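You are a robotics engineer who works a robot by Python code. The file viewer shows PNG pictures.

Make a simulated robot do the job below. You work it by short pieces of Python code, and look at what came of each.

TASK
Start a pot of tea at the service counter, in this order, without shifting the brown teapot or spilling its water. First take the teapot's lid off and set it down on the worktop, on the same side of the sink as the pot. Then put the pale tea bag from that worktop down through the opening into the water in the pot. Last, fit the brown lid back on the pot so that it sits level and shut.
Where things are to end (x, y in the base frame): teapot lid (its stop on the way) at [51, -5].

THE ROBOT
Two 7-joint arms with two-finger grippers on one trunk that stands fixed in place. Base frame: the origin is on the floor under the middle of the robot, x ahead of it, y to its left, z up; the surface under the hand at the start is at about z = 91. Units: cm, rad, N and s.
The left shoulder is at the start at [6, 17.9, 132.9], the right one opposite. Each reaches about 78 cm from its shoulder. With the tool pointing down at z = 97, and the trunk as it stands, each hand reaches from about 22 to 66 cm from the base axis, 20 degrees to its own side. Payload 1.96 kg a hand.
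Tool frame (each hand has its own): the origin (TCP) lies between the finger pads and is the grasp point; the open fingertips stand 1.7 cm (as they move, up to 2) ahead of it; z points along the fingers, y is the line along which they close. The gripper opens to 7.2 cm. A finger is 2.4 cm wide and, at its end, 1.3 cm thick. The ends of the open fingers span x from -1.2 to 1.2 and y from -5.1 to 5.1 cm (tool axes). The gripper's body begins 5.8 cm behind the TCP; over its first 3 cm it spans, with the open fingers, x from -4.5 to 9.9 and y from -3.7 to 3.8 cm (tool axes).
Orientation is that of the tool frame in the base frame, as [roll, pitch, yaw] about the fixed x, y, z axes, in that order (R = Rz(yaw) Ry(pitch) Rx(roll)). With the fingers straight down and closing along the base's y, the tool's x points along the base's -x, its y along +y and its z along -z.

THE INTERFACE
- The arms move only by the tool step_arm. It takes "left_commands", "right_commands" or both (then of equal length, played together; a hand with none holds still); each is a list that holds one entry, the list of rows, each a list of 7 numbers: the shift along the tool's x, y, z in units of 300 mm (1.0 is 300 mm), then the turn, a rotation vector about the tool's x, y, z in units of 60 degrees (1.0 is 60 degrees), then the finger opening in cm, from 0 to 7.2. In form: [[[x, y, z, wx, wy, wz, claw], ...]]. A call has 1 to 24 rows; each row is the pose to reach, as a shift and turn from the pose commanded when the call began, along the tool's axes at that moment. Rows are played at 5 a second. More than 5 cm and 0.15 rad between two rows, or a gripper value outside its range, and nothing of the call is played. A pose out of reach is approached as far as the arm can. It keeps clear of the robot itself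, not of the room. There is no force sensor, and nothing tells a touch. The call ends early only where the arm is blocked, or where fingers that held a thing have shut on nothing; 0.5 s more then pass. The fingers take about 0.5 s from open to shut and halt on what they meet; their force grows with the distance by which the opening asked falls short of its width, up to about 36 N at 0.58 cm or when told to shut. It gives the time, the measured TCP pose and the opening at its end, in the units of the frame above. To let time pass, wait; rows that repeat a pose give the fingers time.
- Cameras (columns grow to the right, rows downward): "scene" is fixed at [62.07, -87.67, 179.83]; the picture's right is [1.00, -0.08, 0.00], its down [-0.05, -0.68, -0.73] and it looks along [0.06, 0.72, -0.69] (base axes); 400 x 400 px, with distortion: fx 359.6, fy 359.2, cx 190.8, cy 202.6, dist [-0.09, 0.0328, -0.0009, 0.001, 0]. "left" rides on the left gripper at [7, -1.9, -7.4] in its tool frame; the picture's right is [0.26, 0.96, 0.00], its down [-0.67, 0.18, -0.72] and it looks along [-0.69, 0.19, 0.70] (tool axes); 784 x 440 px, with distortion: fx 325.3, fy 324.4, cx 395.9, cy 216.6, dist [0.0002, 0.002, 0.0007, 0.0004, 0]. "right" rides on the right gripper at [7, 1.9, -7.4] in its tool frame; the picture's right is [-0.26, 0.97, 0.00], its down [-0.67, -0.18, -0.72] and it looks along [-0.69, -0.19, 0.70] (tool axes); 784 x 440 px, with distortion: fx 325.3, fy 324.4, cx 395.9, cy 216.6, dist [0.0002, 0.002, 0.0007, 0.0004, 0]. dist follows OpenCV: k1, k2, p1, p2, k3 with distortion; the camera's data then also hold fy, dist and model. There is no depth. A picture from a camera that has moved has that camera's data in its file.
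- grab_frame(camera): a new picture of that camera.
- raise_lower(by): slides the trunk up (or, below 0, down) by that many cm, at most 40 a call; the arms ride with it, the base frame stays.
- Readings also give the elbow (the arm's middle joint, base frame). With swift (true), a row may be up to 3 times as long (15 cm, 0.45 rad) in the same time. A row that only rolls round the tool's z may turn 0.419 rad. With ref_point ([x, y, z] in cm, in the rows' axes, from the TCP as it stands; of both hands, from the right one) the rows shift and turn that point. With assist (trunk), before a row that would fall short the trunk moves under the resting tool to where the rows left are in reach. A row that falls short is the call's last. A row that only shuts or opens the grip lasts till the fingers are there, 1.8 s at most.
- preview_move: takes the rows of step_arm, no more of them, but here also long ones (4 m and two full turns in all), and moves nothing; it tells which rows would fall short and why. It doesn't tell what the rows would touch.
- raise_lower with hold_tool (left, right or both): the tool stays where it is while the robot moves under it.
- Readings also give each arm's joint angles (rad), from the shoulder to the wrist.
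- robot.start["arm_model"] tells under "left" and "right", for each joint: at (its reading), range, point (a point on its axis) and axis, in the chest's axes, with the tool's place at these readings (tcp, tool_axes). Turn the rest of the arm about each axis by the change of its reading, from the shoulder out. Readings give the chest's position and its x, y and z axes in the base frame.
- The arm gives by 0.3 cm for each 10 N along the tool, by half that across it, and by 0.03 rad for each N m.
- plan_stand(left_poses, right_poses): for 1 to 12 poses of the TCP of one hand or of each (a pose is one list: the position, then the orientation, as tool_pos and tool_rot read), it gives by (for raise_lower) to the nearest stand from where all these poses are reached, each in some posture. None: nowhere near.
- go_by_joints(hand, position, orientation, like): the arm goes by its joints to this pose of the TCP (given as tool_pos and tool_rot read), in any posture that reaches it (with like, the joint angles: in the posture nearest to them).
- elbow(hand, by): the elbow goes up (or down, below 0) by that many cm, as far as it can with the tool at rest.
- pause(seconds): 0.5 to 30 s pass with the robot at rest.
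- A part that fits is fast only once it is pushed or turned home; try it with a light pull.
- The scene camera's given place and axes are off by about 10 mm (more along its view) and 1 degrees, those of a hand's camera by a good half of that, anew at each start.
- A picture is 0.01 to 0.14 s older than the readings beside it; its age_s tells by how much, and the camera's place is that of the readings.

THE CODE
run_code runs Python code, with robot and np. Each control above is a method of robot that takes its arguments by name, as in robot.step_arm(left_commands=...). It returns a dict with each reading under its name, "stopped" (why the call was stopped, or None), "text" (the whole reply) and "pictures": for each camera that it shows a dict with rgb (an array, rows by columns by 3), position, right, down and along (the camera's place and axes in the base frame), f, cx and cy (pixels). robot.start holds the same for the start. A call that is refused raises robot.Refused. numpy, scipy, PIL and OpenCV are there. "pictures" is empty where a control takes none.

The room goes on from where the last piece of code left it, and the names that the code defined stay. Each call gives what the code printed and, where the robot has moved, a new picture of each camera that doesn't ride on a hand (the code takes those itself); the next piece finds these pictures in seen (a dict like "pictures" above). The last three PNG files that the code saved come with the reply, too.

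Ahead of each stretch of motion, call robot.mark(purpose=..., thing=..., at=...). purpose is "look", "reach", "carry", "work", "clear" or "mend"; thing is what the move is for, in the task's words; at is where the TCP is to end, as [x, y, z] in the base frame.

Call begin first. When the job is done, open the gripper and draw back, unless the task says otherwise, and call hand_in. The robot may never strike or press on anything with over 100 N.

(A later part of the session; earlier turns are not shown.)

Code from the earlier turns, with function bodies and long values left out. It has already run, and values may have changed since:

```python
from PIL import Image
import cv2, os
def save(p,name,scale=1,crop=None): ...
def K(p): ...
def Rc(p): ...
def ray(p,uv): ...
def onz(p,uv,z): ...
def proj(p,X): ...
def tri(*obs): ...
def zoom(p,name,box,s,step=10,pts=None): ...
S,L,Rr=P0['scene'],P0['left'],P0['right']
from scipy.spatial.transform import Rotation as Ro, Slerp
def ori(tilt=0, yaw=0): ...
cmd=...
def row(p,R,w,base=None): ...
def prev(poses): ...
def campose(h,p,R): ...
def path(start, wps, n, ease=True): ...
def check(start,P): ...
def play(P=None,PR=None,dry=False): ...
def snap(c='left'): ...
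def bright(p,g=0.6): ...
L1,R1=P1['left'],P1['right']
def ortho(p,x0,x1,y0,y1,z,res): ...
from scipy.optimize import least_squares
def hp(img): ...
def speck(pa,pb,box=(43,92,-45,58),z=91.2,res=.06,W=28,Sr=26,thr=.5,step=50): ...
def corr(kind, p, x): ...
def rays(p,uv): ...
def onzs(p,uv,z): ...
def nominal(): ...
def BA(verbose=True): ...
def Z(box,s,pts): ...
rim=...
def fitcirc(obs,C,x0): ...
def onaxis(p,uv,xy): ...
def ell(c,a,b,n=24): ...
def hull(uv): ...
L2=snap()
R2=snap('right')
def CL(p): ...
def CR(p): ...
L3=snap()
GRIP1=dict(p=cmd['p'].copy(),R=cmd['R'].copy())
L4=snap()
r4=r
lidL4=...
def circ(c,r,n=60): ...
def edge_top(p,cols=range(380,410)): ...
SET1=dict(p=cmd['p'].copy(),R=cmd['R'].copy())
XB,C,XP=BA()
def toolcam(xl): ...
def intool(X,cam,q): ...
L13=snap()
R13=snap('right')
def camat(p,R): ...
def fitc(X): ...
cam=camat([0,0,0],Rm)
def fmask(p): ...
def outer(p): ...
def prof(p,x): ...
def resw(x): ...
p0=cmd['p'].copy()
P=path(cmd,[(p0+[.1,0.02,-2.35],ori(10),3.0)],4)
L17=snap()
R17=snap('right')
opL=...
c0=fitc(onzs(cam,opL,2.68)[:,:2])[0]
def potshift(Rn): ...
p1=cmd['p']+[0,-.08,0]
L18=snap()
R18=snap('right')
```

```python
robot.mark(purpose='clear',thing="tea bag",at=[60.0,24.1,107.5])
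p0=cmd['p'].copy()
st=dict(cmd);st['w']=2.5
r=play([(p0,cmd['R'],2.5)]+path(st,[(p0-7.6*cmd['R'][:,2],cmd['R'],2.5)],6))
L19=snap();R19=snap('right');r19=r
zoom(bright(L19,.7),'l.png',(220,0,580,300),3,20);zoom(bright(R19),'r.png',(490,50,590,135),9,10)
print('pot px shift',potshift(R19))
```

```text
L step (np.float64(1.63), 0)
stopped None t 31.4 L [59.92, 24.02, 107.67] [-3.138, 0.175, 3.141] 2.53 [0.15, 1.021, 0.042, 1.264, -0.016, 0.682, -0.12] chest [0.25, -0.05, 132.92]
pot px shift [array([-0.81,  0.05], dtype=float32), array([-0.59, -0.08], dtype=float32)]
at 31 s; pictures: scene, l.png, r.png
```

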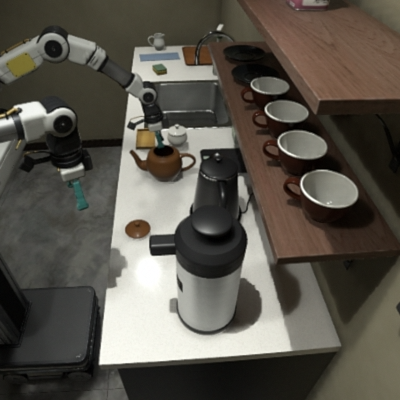

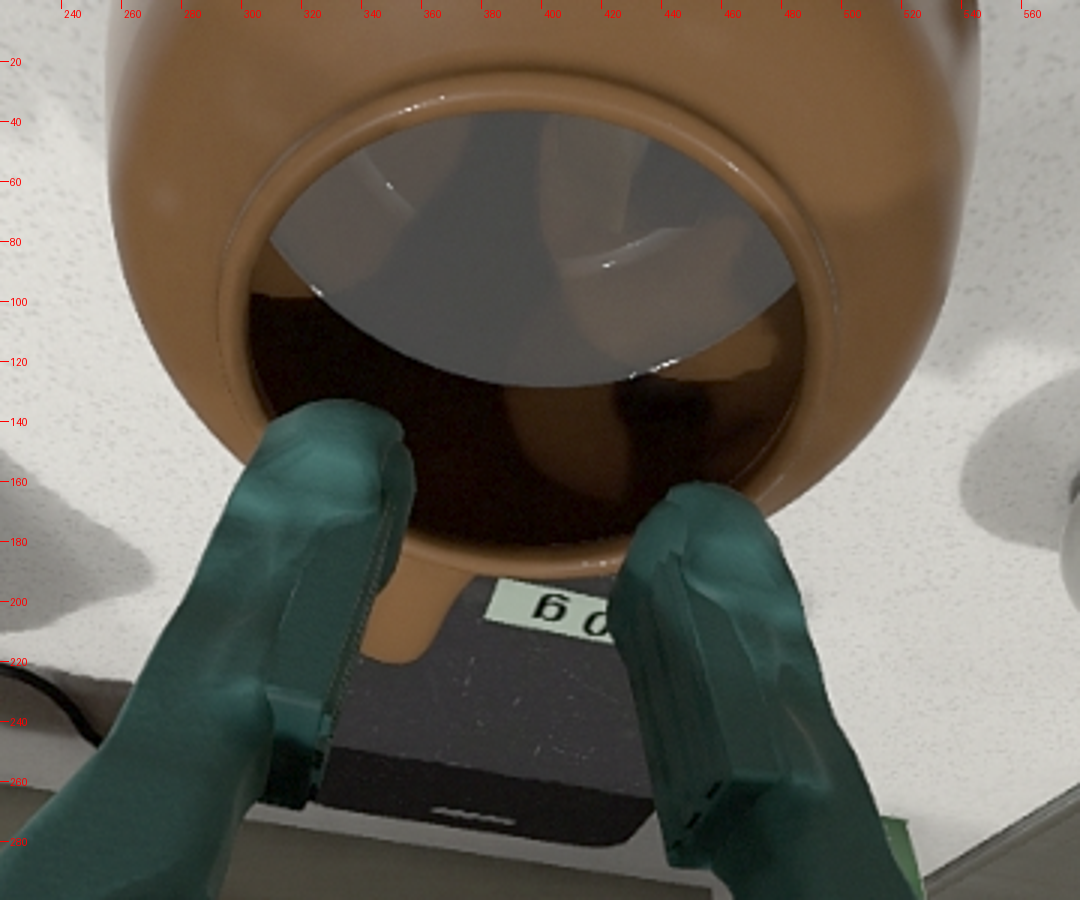

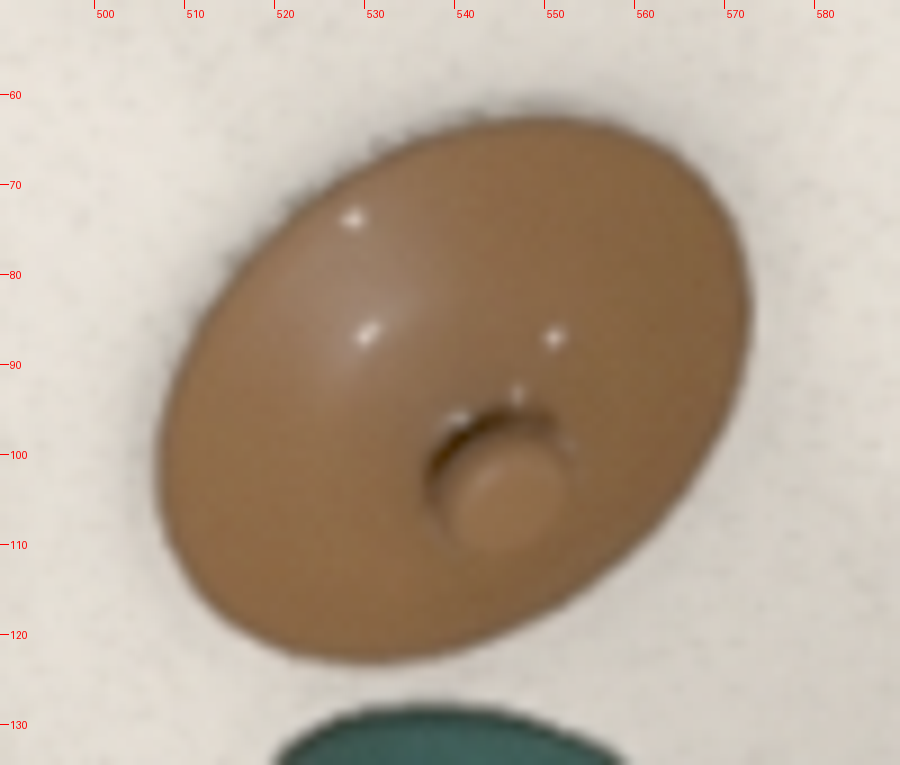

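```python
acc=np.mean([snap()['rgb'].astype(float) for _ in range(10)],0)
def stretch(p,a=None,lo=25,hi=75):
    q=dict(p);a=p['rgb'].astype(float) if a is None else a
    q['rgb']=np.clip((a-lo)/(hi-lo)*255,0,255).astype(np.uint8);return q
print(acc[60,390],acc[60,415],acc[60,440],acc[100,425])
c19=CL(L19)
zoom(stretch(L19,acc),'l.png',(300,25,500,140),6,20,proj(c19,circ((60.72,24.14,91.7),3.5,30)))
zoom(stretch(L13),'l0.png',(290,5,500,130),6,20)
save(L19,'r.png',1.5)
```

```text
[41.8 41.9 39.8] [54.4 49.  43. ] [44.  42.2 40.3] [60.2 51.6 44.1]
at 31 s; pictures: l.png, l0.png, r.png
```

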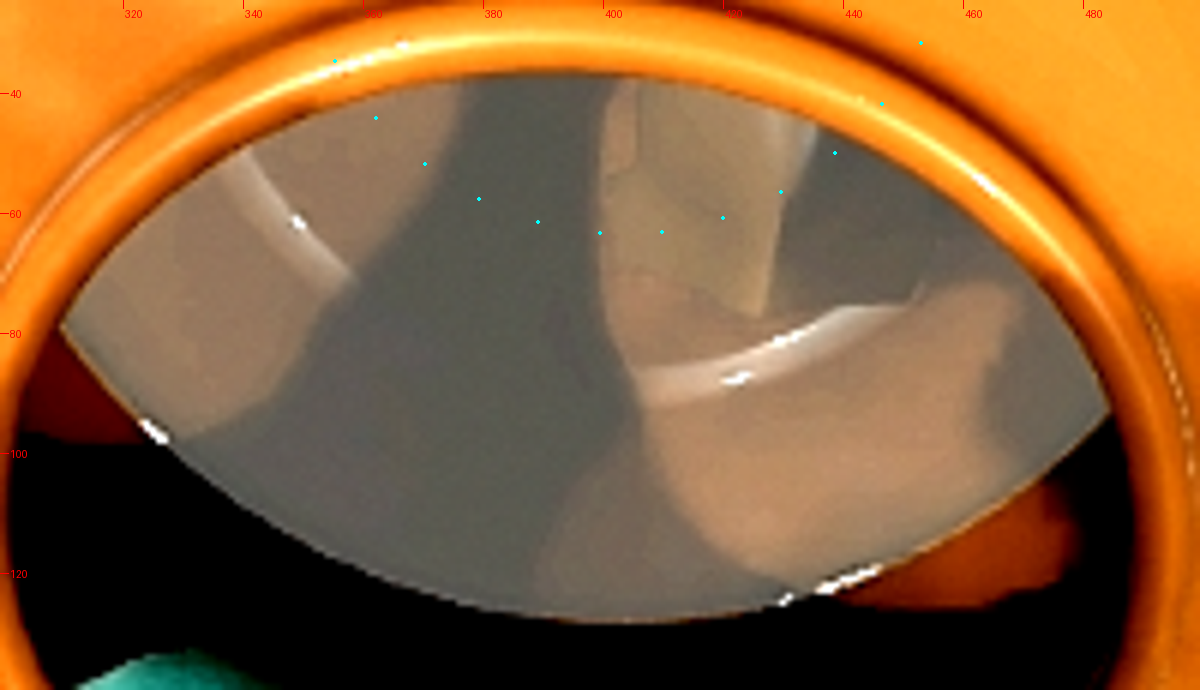

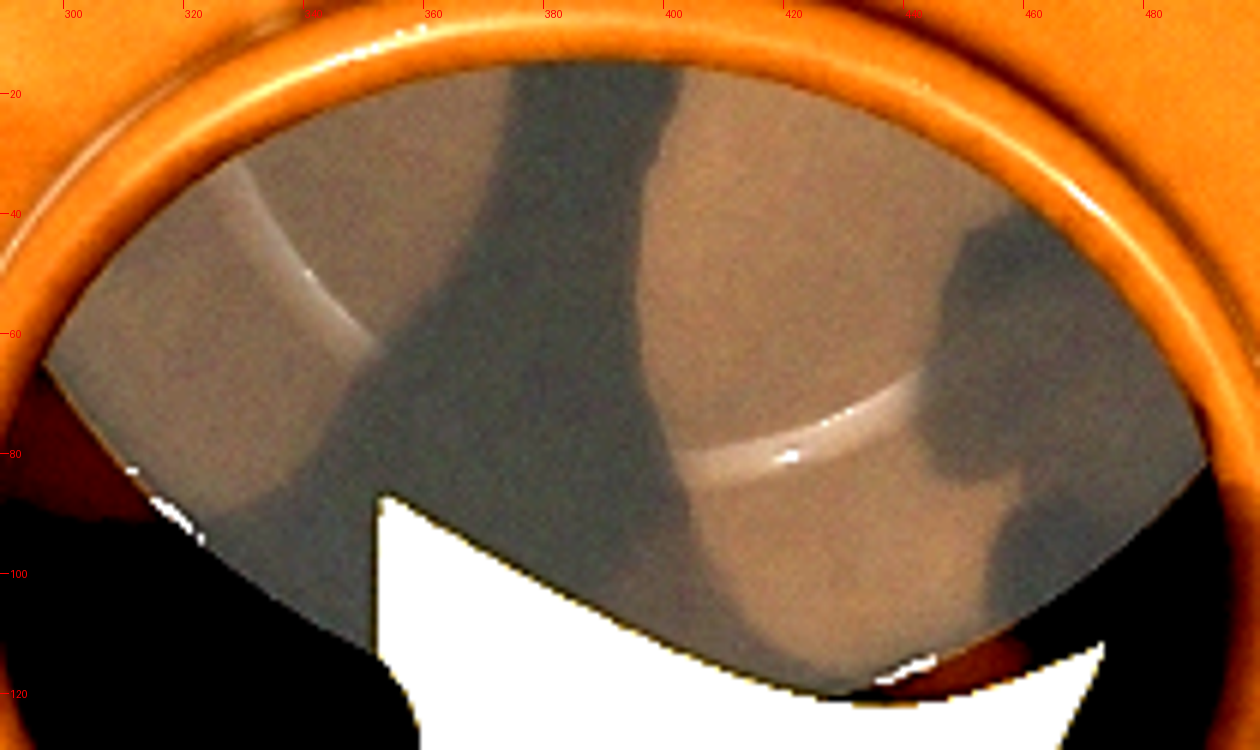

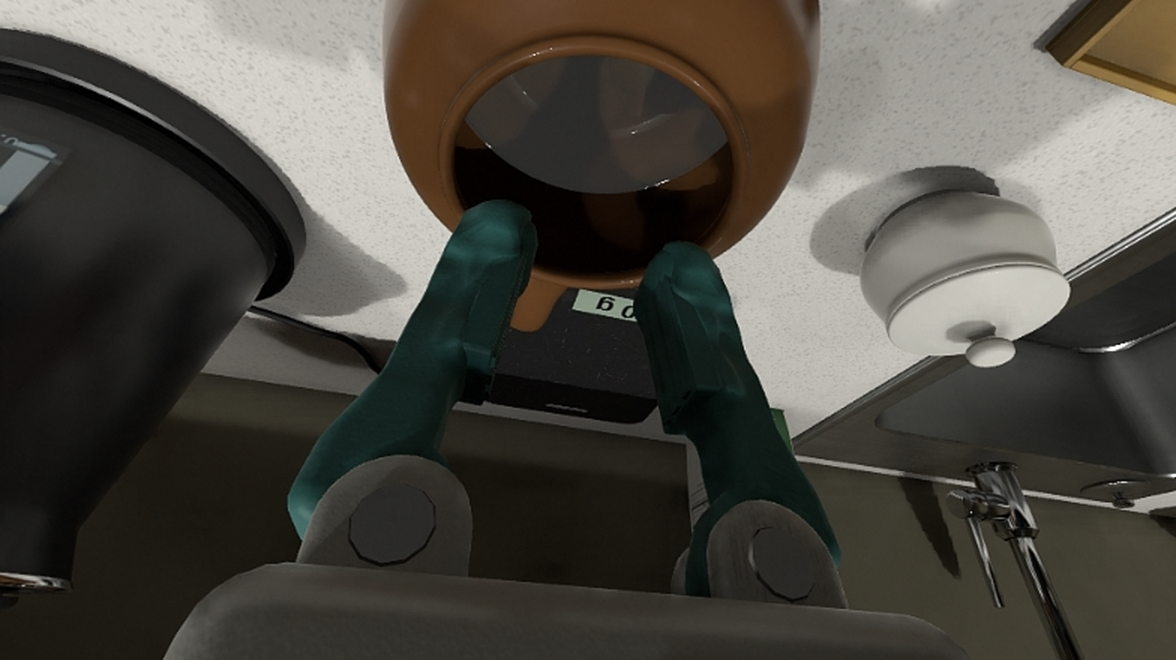

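```python
g2=SET1['p']+[0,-.02,.08]
robot.mark(purpose='reach',thing="teapot's lid",at=[51.0,-5.1,95.5])
r=play(path(cmd,[((56,11,106.5),ori(10),3.8),(g2+[.3,1.6,5.6],ori(10),3.8),(g2+[0,0,2.6],ori(10),3.8),(g2,ori(10),3.8)],15))
L20=snap();R20=snap('right');r20=r
zoom(bright(L20),'l.png',(220,0,580,330),3,20,lidL4+[(391,189.3)])
```

```text
L step (np.float64(3.4), 0)
stopped None t 34.8 L [51.11, -5.14, 95.6] [3.14, 0.171, -3.14] 3.82 [-0.564, 1.269, -0.089, 1.265, -0.012, 0.461, 0.553] chest [0.3, -0.19, 133.02]
at 35 s; pictures: scene, l.png
```

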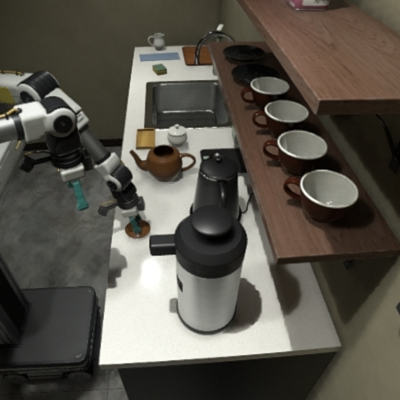

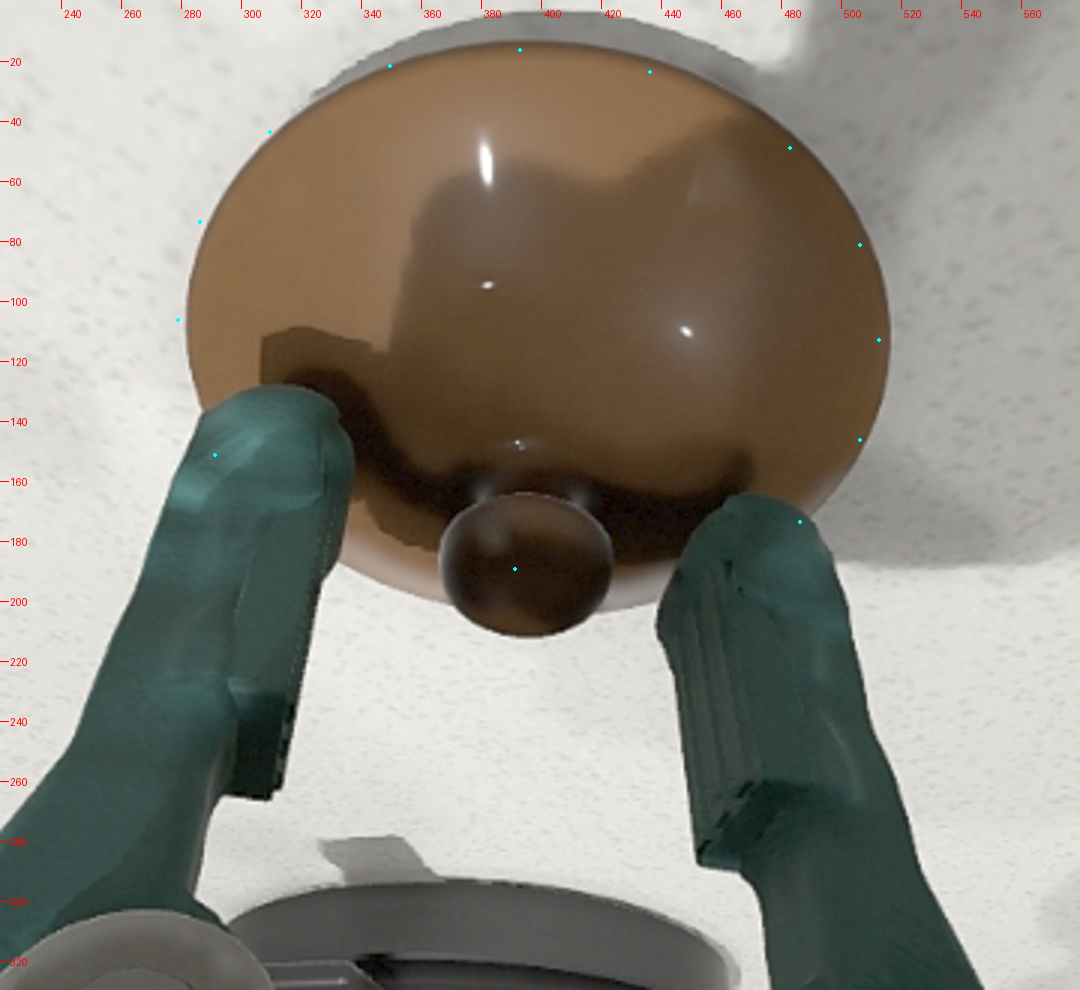

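```python
r=play([(cmd['p'],cmd['R'],0.0)])
L21=snap();zoom(bright(L21),'l0.png',(220,0,580,330),3,20,lidL4+[(391,189.3)])
if r and 1.8<r['left_width']<2.2:
    robot.mark(purpose='carry',thing="brown lid",at=[60.8,24.1,106.4])
    p0=cmd['p'].copy();top=GRIP1['p']+[0,-.08,2.3]
    r=play(path(cmd,[(p0+[.1,.4,3.5],ori(10),0),((54.5,6,107),ori(10),0),((59,19,110.3),ori(10),0),(top,ori(10),0)],16))
    L22=snap();R22=snap('right');r22=r
    zoom(bright(L22),'l.png',(220,0,580,330),3,20,lidL4+[(391,189.3)]);zoom(bright(R22),'r.png',(650,175,784,300),8,10)
```

```text
L step (0, 0)
stopped None t 35.6 L [51.11, -5.14, 95.6] [3.138, 0.171, -3.14] 2.0 [-0.564, 1.269, -0.089, 1.264, -0.012, 0.463, 0.553] chest [0.29, -0.19, 133.01]
L step (np.float64(3.33), 0)
stopped None t 39.2 L [60.9, 24.08, 108.66] [3.14, 0.171, -3.14] 2.0 [0.134, 1.025, 0.021, 1.211, 0.002, 0.733, -0.126] chest [0.36, 0.07, 132.92]
at 39 s; pictures: scene, l0.png, l.png, r.png
```

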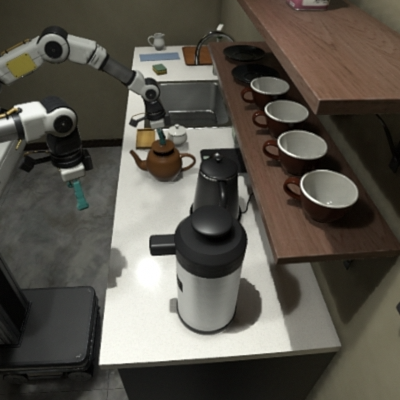

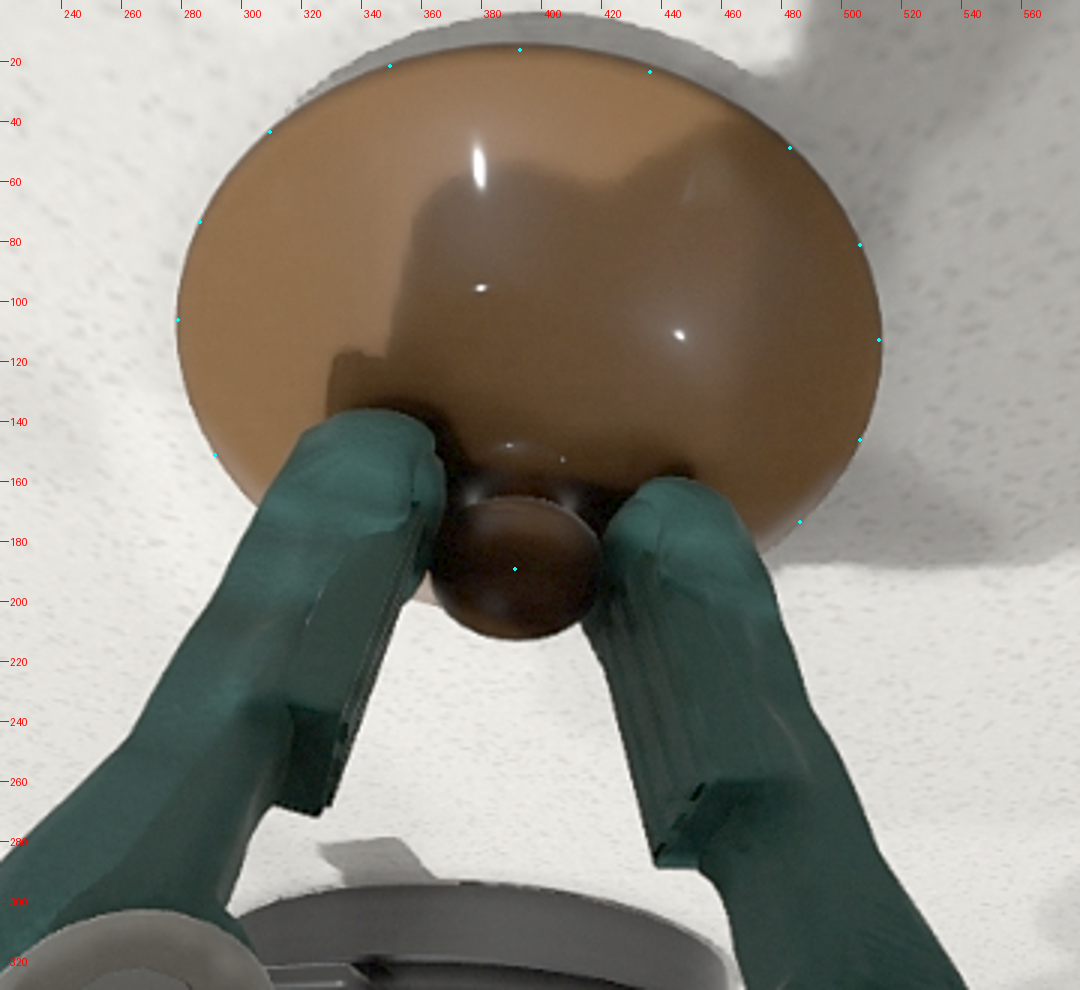

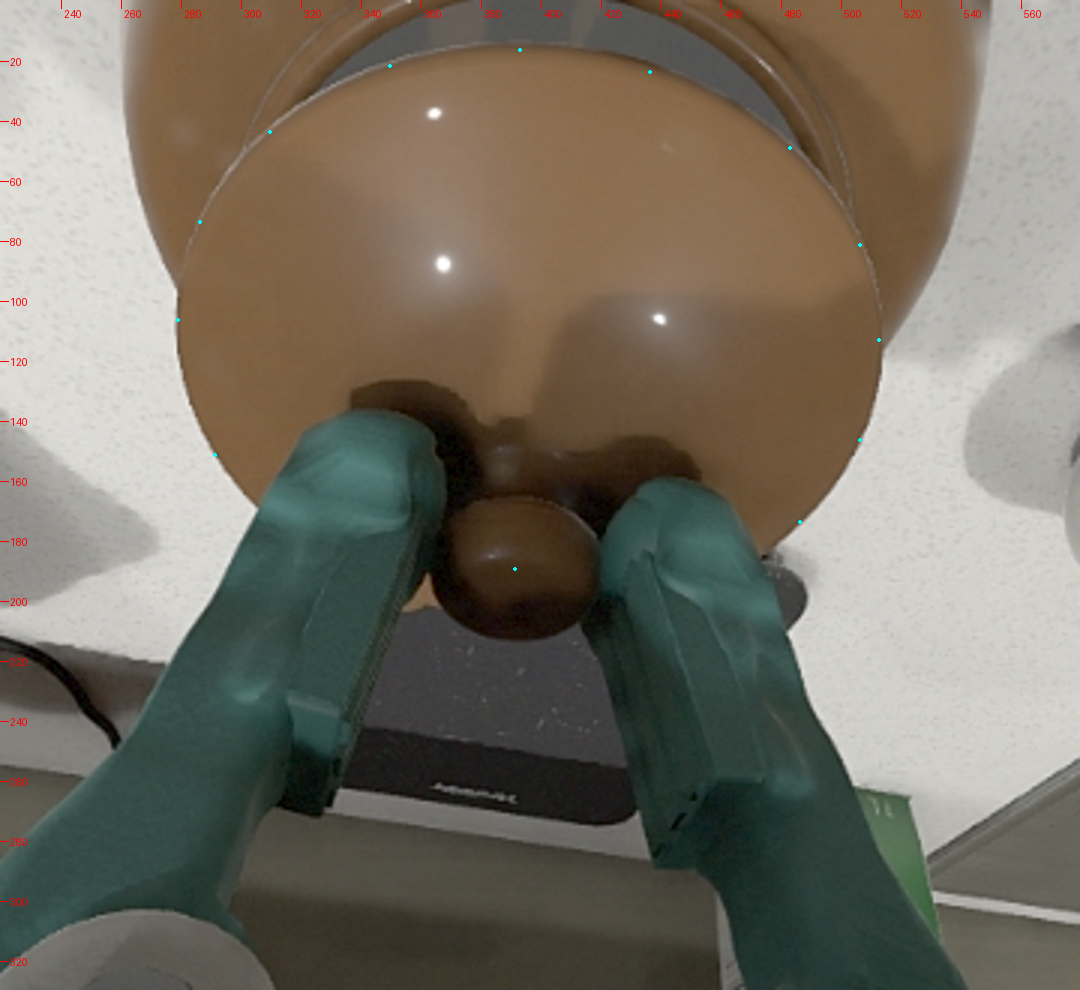

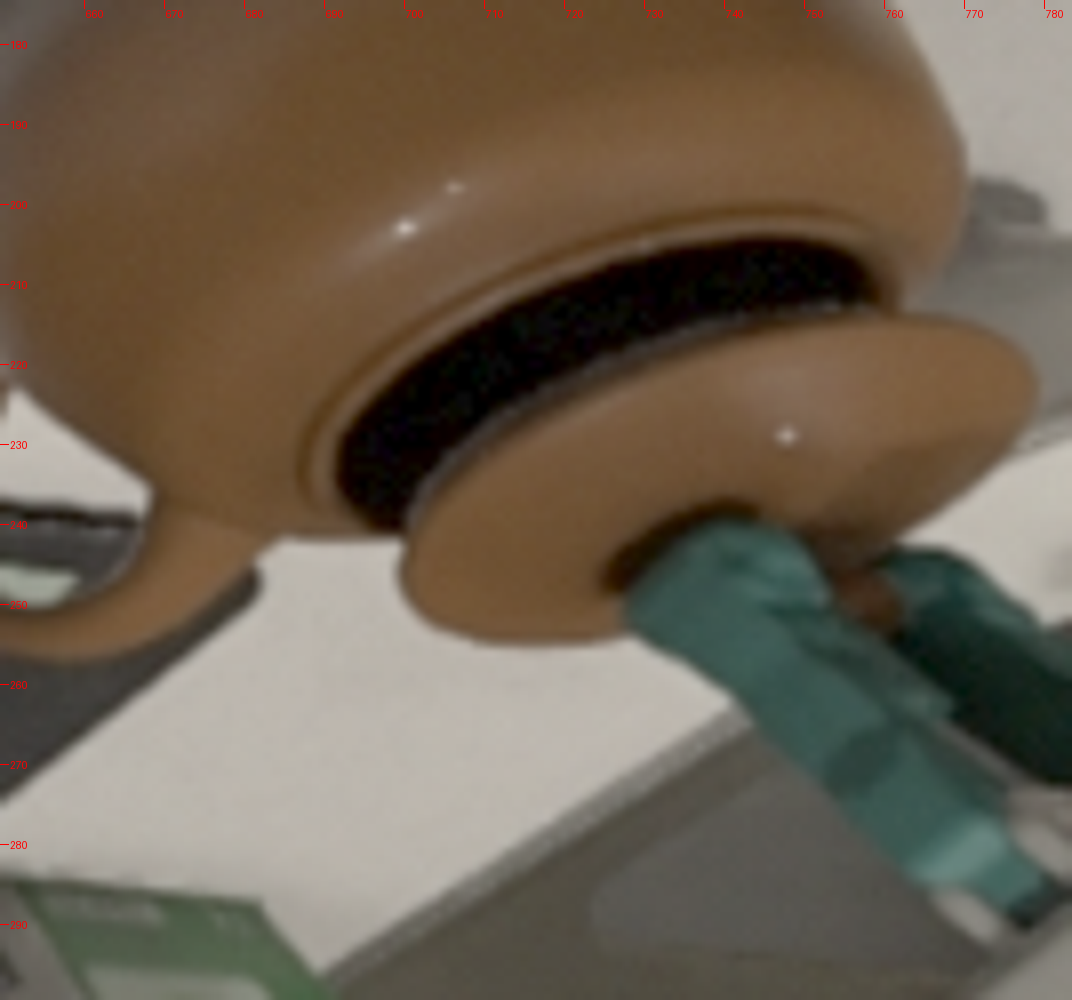

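```python
def bluer(p):
    I=cv2.GaussianBlur(p['rgb'].astype(np.float32),(0,0),.7);return I[...,2]/(I[...,0]+1)
def op_pts(p,vs):
    b=bluer(p);out=[]
    for v in vs:
        m=(b[v]>.6);u=395
        if not m[u]:
            idx=np.where(m[300:500])[0]+300
            runs=[x for x in np.split(idx,np.where(np.diff(idx)>1)[0]+1) if len(x)>6]
            if not runs: continue
            if runs[0][0]<380: out.append((runs[0][0]-.5,v))
            if runs[-1][-1]>420: out.append((runs[-1][-1]+.5,v))
        else:
            a=u
            while m[a]:a-=1
            c=u
            while m[c]:c+=1
            out+=[(a+.5,v),(c-.5,v)]
    return out
def solve_r(cam,pts,rad,z0):
    s=least_squares(lambda x:np.linalg.norm(onzs(cam,pts,x[2])[:,:2]-x[:2],axis=1)-rad,[0,0,z0],loss='soft_l1',f_scale=.02);return s.x.round(2),np.median(np.abs(s.fun)).round(3)
for nm,p,rot,vs,z0 in [('L13',L13,[3.139,.171,-3.135],range(17,62),-4.1),('L19',L19,r19['left_tool_rot'],range(39,76),-4.9),('L4',L4,r4['left_tool_rot'],range(1,42),-8.1),('L22',L22,r22['left_tool_rot'],range(1,40),-5.85)]:
    cam=camat([0,0,0],Ro.from_euler('xyz',rot).as_matrix());pts=op_pts(p,vs)
    print(nm,len(pts),solve_r(cam,pts,3.88,z0))
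    X=onzs(cam,pts,z0)[:,:2];s=least_squares(lambda x:np.linalg.norm(X-x,axis=1)-3.88,[0,0],loss='soft_l1',f_scale=.02);print('  fixed z',s.x.round(2))
lid22=Z((220,0),3,[(177,320),(198,222),(268,129),(390,62),(520,44),(652,66),(794,144),(864,243),(882,340)])
print('lid now',solve_r(cam,lid22,4.28,-3.4))
lid3=Z((220,0),3,[(178,320),(198,222),(268,129),(390,63),(520,47),(652,68),(792,145),(861,243),(879,340)])
print('lid at first grasp',solve_r(cam,lid3,4.28,-3.4))
# right camera: lid outline now vs seated
lr=Z((650,175),8,[(400,572),(425,622),(530,645),(1040,385),(1010,335),(920,316),(1020,435),(440,490),(560,405),(720,338)])
for z in [105.1,105.2,105.3]: print(z,fitc(onzs(C['R1'],np.array(lr)+[.7,.1],z)[:,:2]))
print('seated',fitc(onzs(C['R1'],rim['R1'],102.93)[:,:2]),potshift(R22))
print(L22['position']-L3['position'],L22['position']-L2['position'])
```

```text
L13 90 (array([-0.08, -0.2 , -4.07]), np.float64(0.004))
  fixed z [-0.07 -0.2 ]
L19 74 (array([ 0.84,  0.1 , -4.78]), np.float64(0.006))
  fixed z [0.89 0.11]
L4 81 (array([ 0.1 , -0.06, -8.13]), np.float64(0.008))
  fixed z [ 0.09 -0.06]
L22 71 (array([ 0.03,  0.09, -5.74]), np.float64(0.003))
  fixed z [0.06 0.1 ]
lid now (array([-0.02, -0.01, -3.48]), np.float64(0.009))
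lid at first grasp (array([ 0.02, -0.02, -3.53]), np.float64(0.011))
105.1 (array([60.56, 24.06,  4.35]), np.float64(0.13))
105.2 (array([60.47, 23.88,  4.34]), np.float64(0.13))
105.3 (array([60.38, 23.71,  4.32]), np.float64(0.13))
seated (array([60.63, 24.  ,  4.23]), np.float64(0.08)) [array([-0.65, -0.27], dtype=float32), array([-0.5 , -0.21], dtype=float32)]
[-0.03 -0.06  2.36] [-0.01 -0.1   2.37]
at 39 s; pictures: none, as the robot has not moved
```

```python
robot.mark(purpose='carry',thing="brown lid",at=[60.8,24.1,106.3])
p0=cmd['p'].copy()
r=play(path(cmd,[(p0+[.03,.09,-.7],ori(10),0),(p0+[.03,.09,-2.45],ori(10),0)],6))
L23=snap();R23=snap('right')
zoom(bright(L23),'l.png',(220,0,580,330),3,20,lid3+[(391,189.3)]);zoom(bright(R23),'r.png',(670,185,784,290),9,10)
print(potshift(R23),L23['position']-L3['position'])
```

```text
L step (np.float64(0.53), 0)
stopped None t 40.7 L [60.67, 24.29, 106.42] [-3.141, 0.177, 3.14] 2.0 [0.14, 1.079, 0.023, 1.196, 0.003, 0.688, -0.133] chest [0.34, 0.04, 132.93]
[array([-0.72, -0.16], dtype=float32), array([-0.52, -0.18], dtype=float32)] [0.04 0.26 0.04]
at 41 s; pictures: scene, l.png, r.png
```

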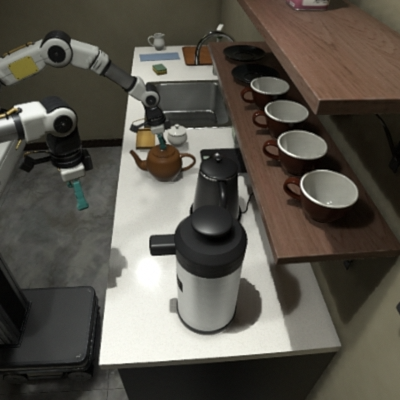

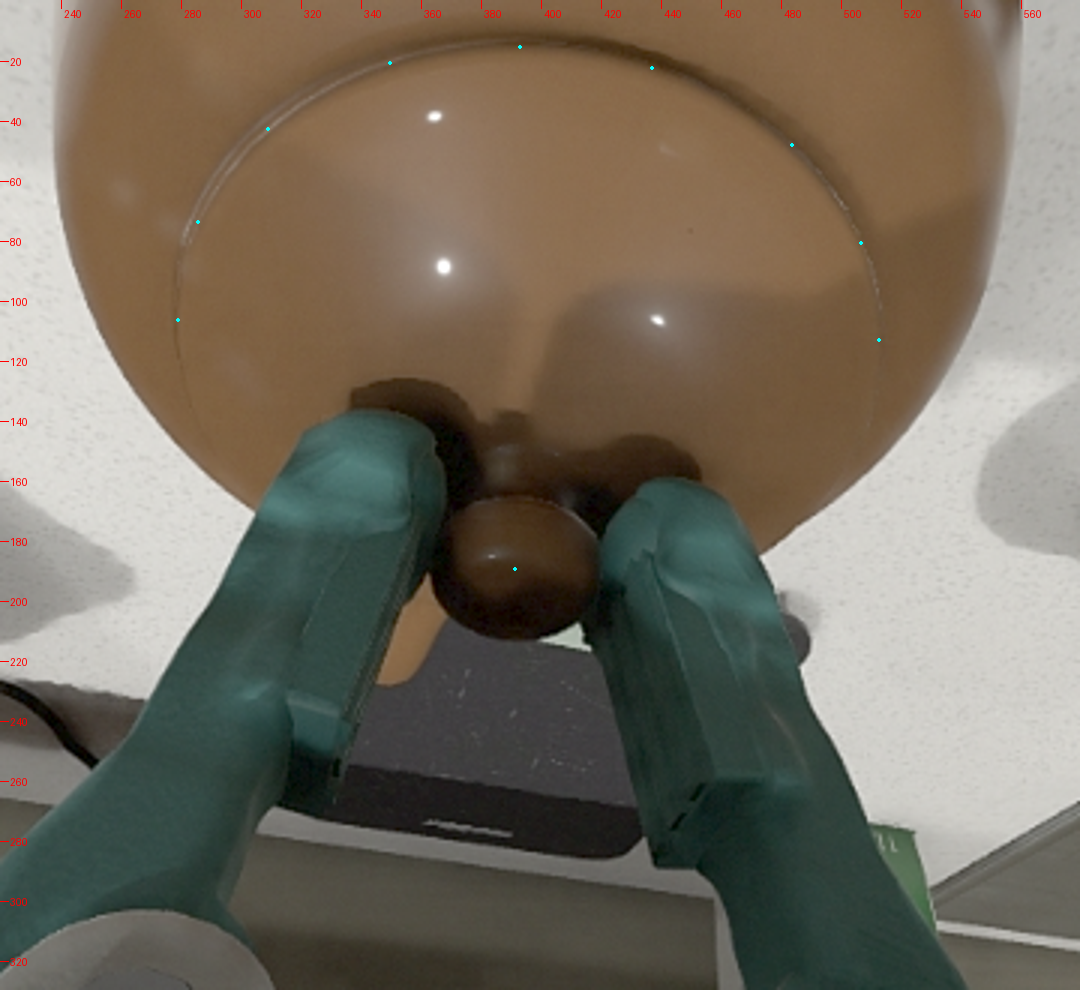

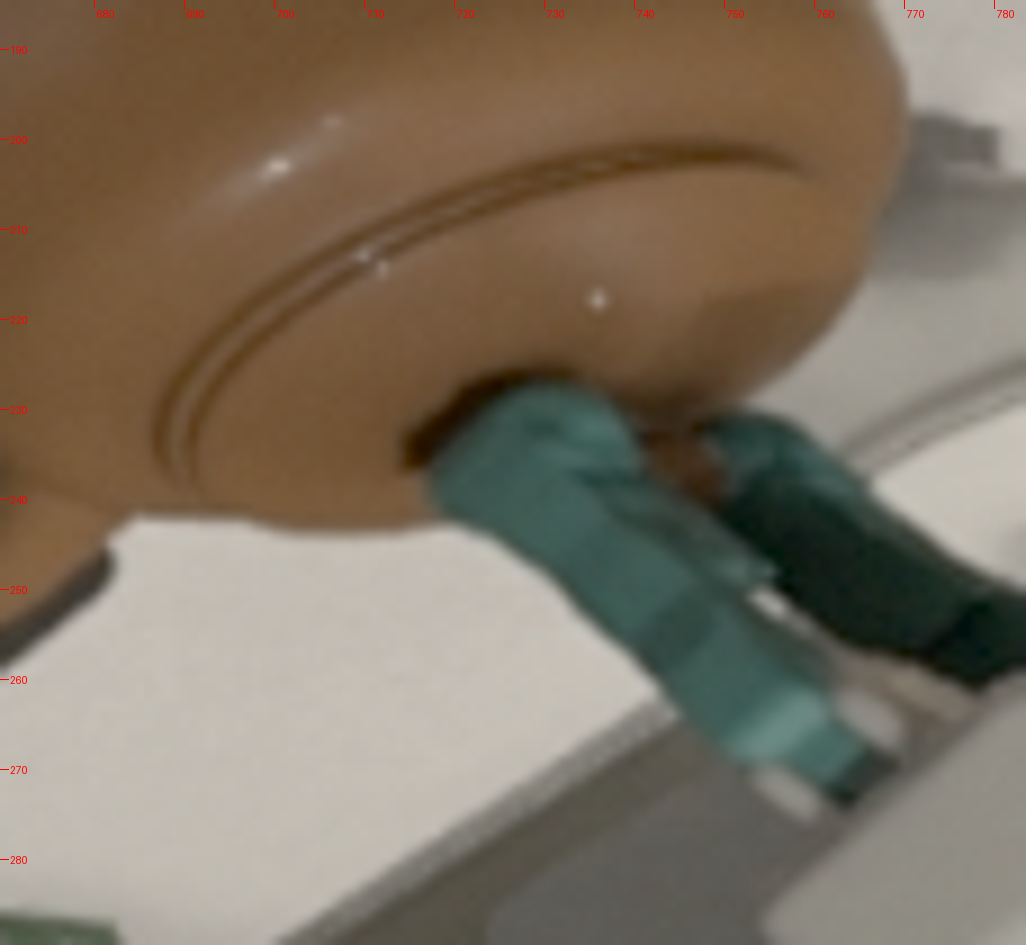

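```python
robot.mark(purpose='work',thing="brown lid",at=[60.8,24.1,106.3])
p0=cmd['p'].copy()
r=play([(p0+[.03,-.08,-.05],ori(10),0),(p0+[.04,-.1,-.15],ori(10),0)])
L24=snap();R24=snap('right')
zoom(bright(L24),'l.png',(220,0,580,330),3,20,lid3+[(391,189.3)]);zoom(bright(R24),'r.png',(670,185,784,290),9,10)
print(potshift(R24),L24['position']-L3['position'])
```

```text
L step (np.float64(0.1), 0)
stopped None t 41.3 L [60.7, 24.18, 106.28] [-3.14, 0.177, 3.14] 2.0 [0.136, 1.082, 0.023, 1.192, 0.003, 0.691, -0.131] chest [0.16, -0.02, 133.03]
[array([-0.99, -0.01], dtype=float32), array([-0.8 , -0.05], dtype=float32)] [-0.06  0.14 -0.14]
at 41 s; pictures: scene, l.png, r.png
```

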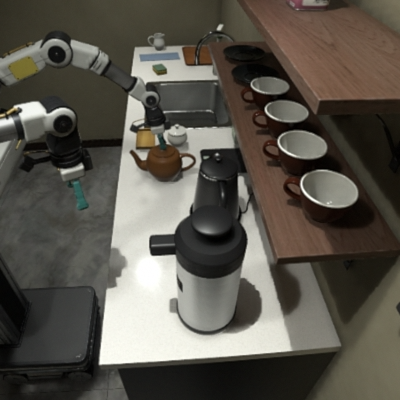

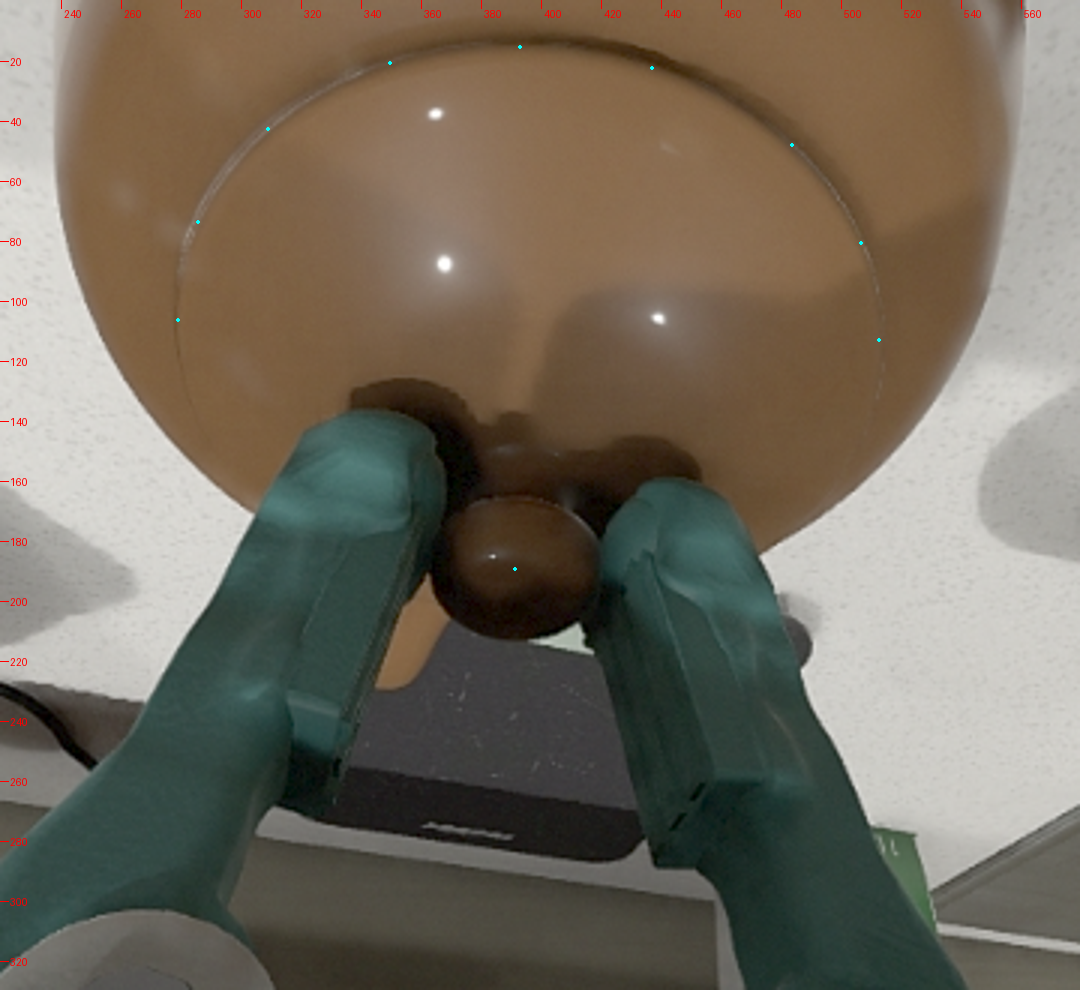

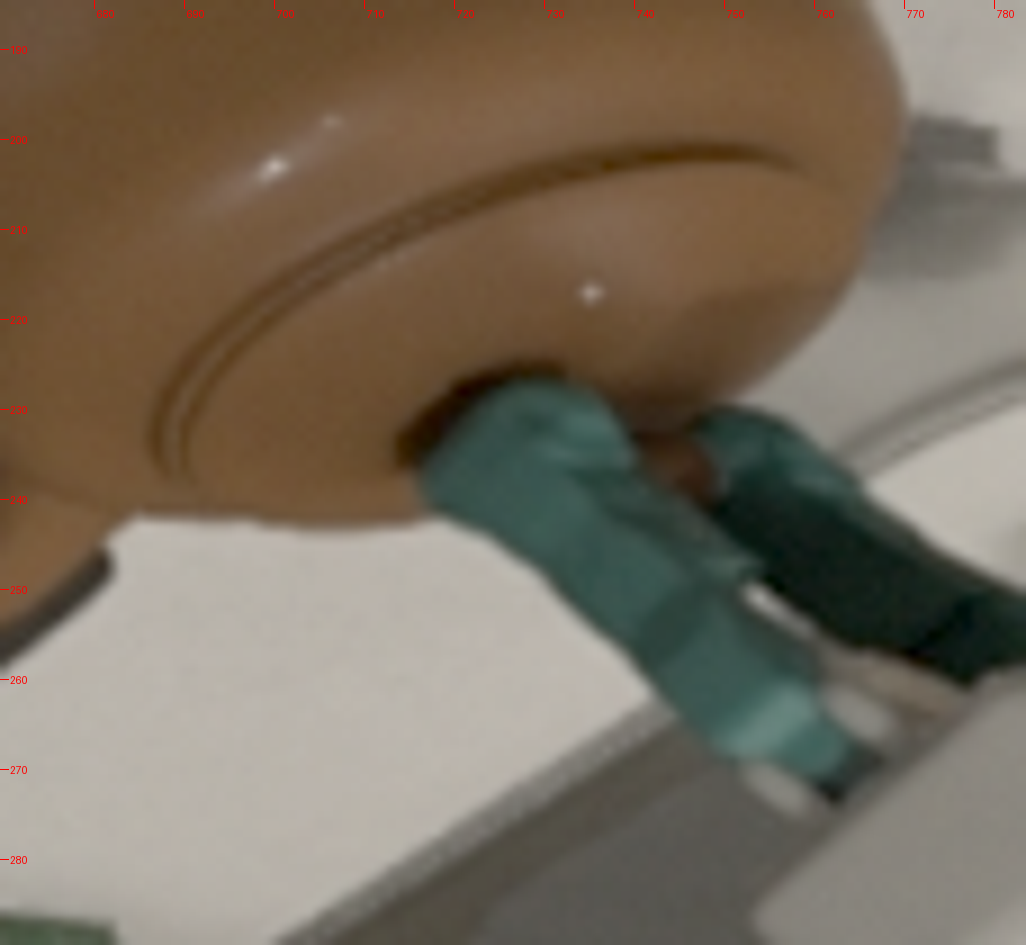

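```python
robot.mark(purpose='clear',thing="brown lid",at=[51,25,118])
p0=cmd['p'].copy();st=dict(cmd);st['w']=4.0
r=play([(p0,cmd['R'],4.0)]+path(st,[(p0+[-.7,0,4],ori(10),5.5),((51,25,118),ori(8),7.2)],9))
L25=snap();R25=snap('right');S25=snap('scene')
save(L25,'l.png',1.5)
box=(660,170,784,265)
a=Image.fromarray(bright(R1)['rgb']).crop(box).resize((744,570),Image.BICUBIC);b=Image.fromarray(bright(R25)['rgb']).crop(box).resize((744,570),Image.BICUBIC)
Image.fromarray(np.hstack([a,b])).save('r.png')
Image.fromarray(np.hstack([S['rgb'],S25['rgb']])).resize((1600,800),Image.LANCZOS).save('s.png')
print(potshift(R25))
```

```text
L step (np.float64(2.39), 0.007)
stopped None t 44.2 L [50.79, 25.11, 118.2] [3.136, 0.141, 3.139] 7.18 [0.19, 0.525, 0.024, 1.752, 0.01, 0.724, -0.176] chest [0.12, -0.05, 133.02]
[array([-1.09,  0.13], dtype=float32), array([-0.77,  0.01], dtype=float32)]
at 44 s; pictures: scene, l.png, r.png, s.png
```

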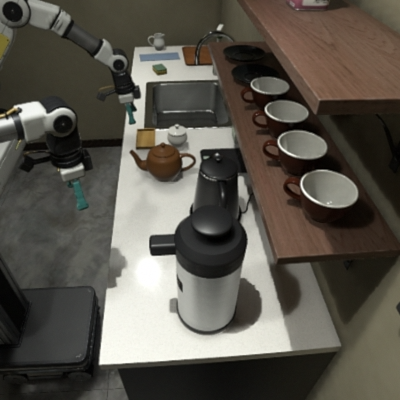

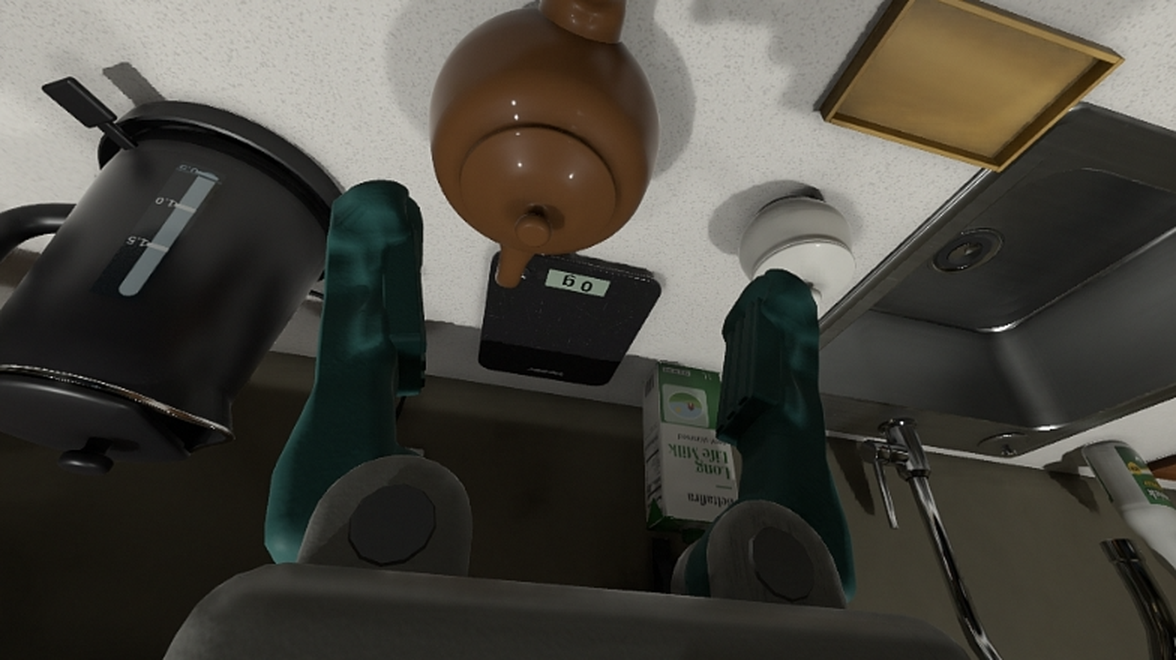

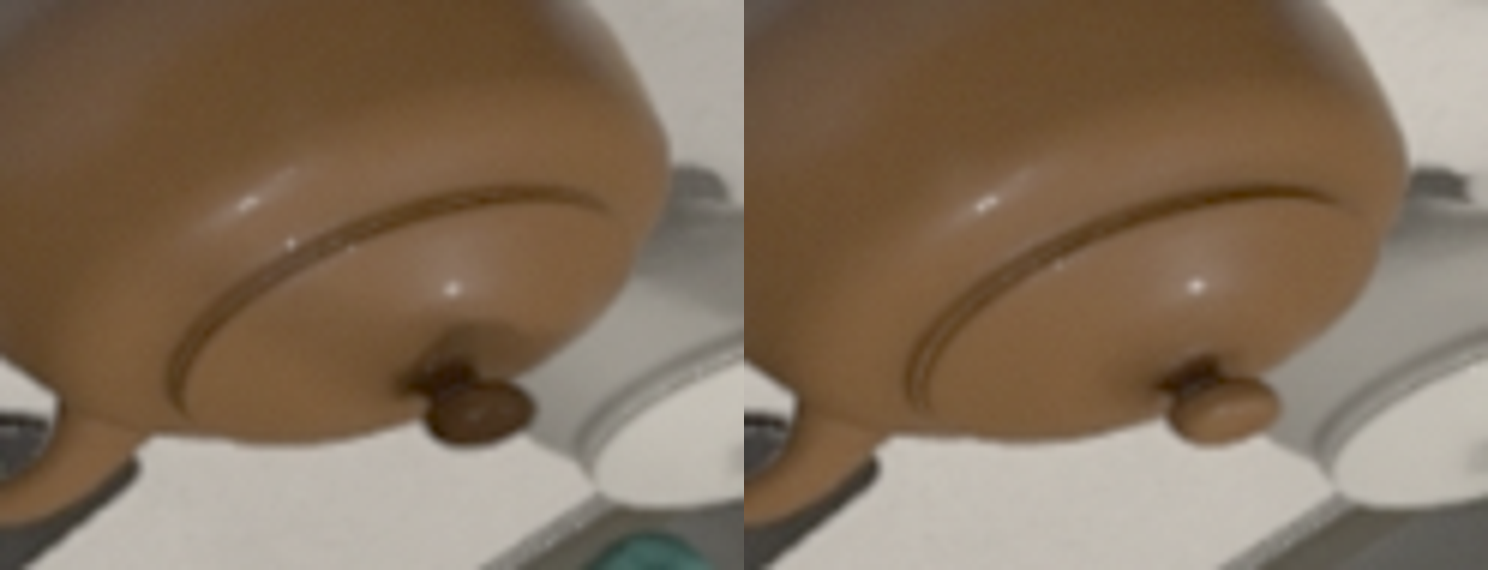

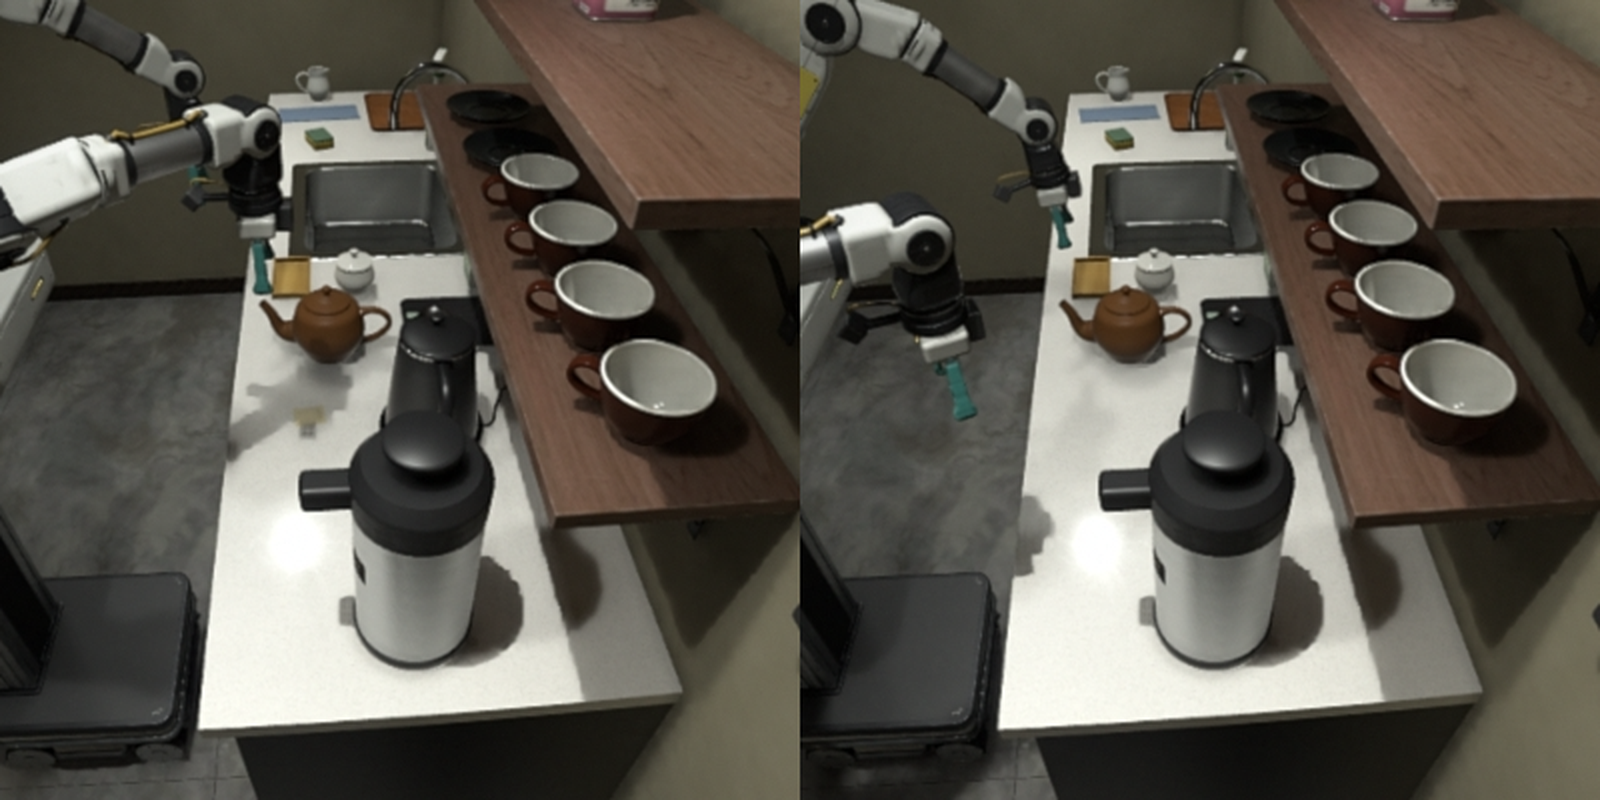

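Request:
hand_in()

```text
Handed in.
```

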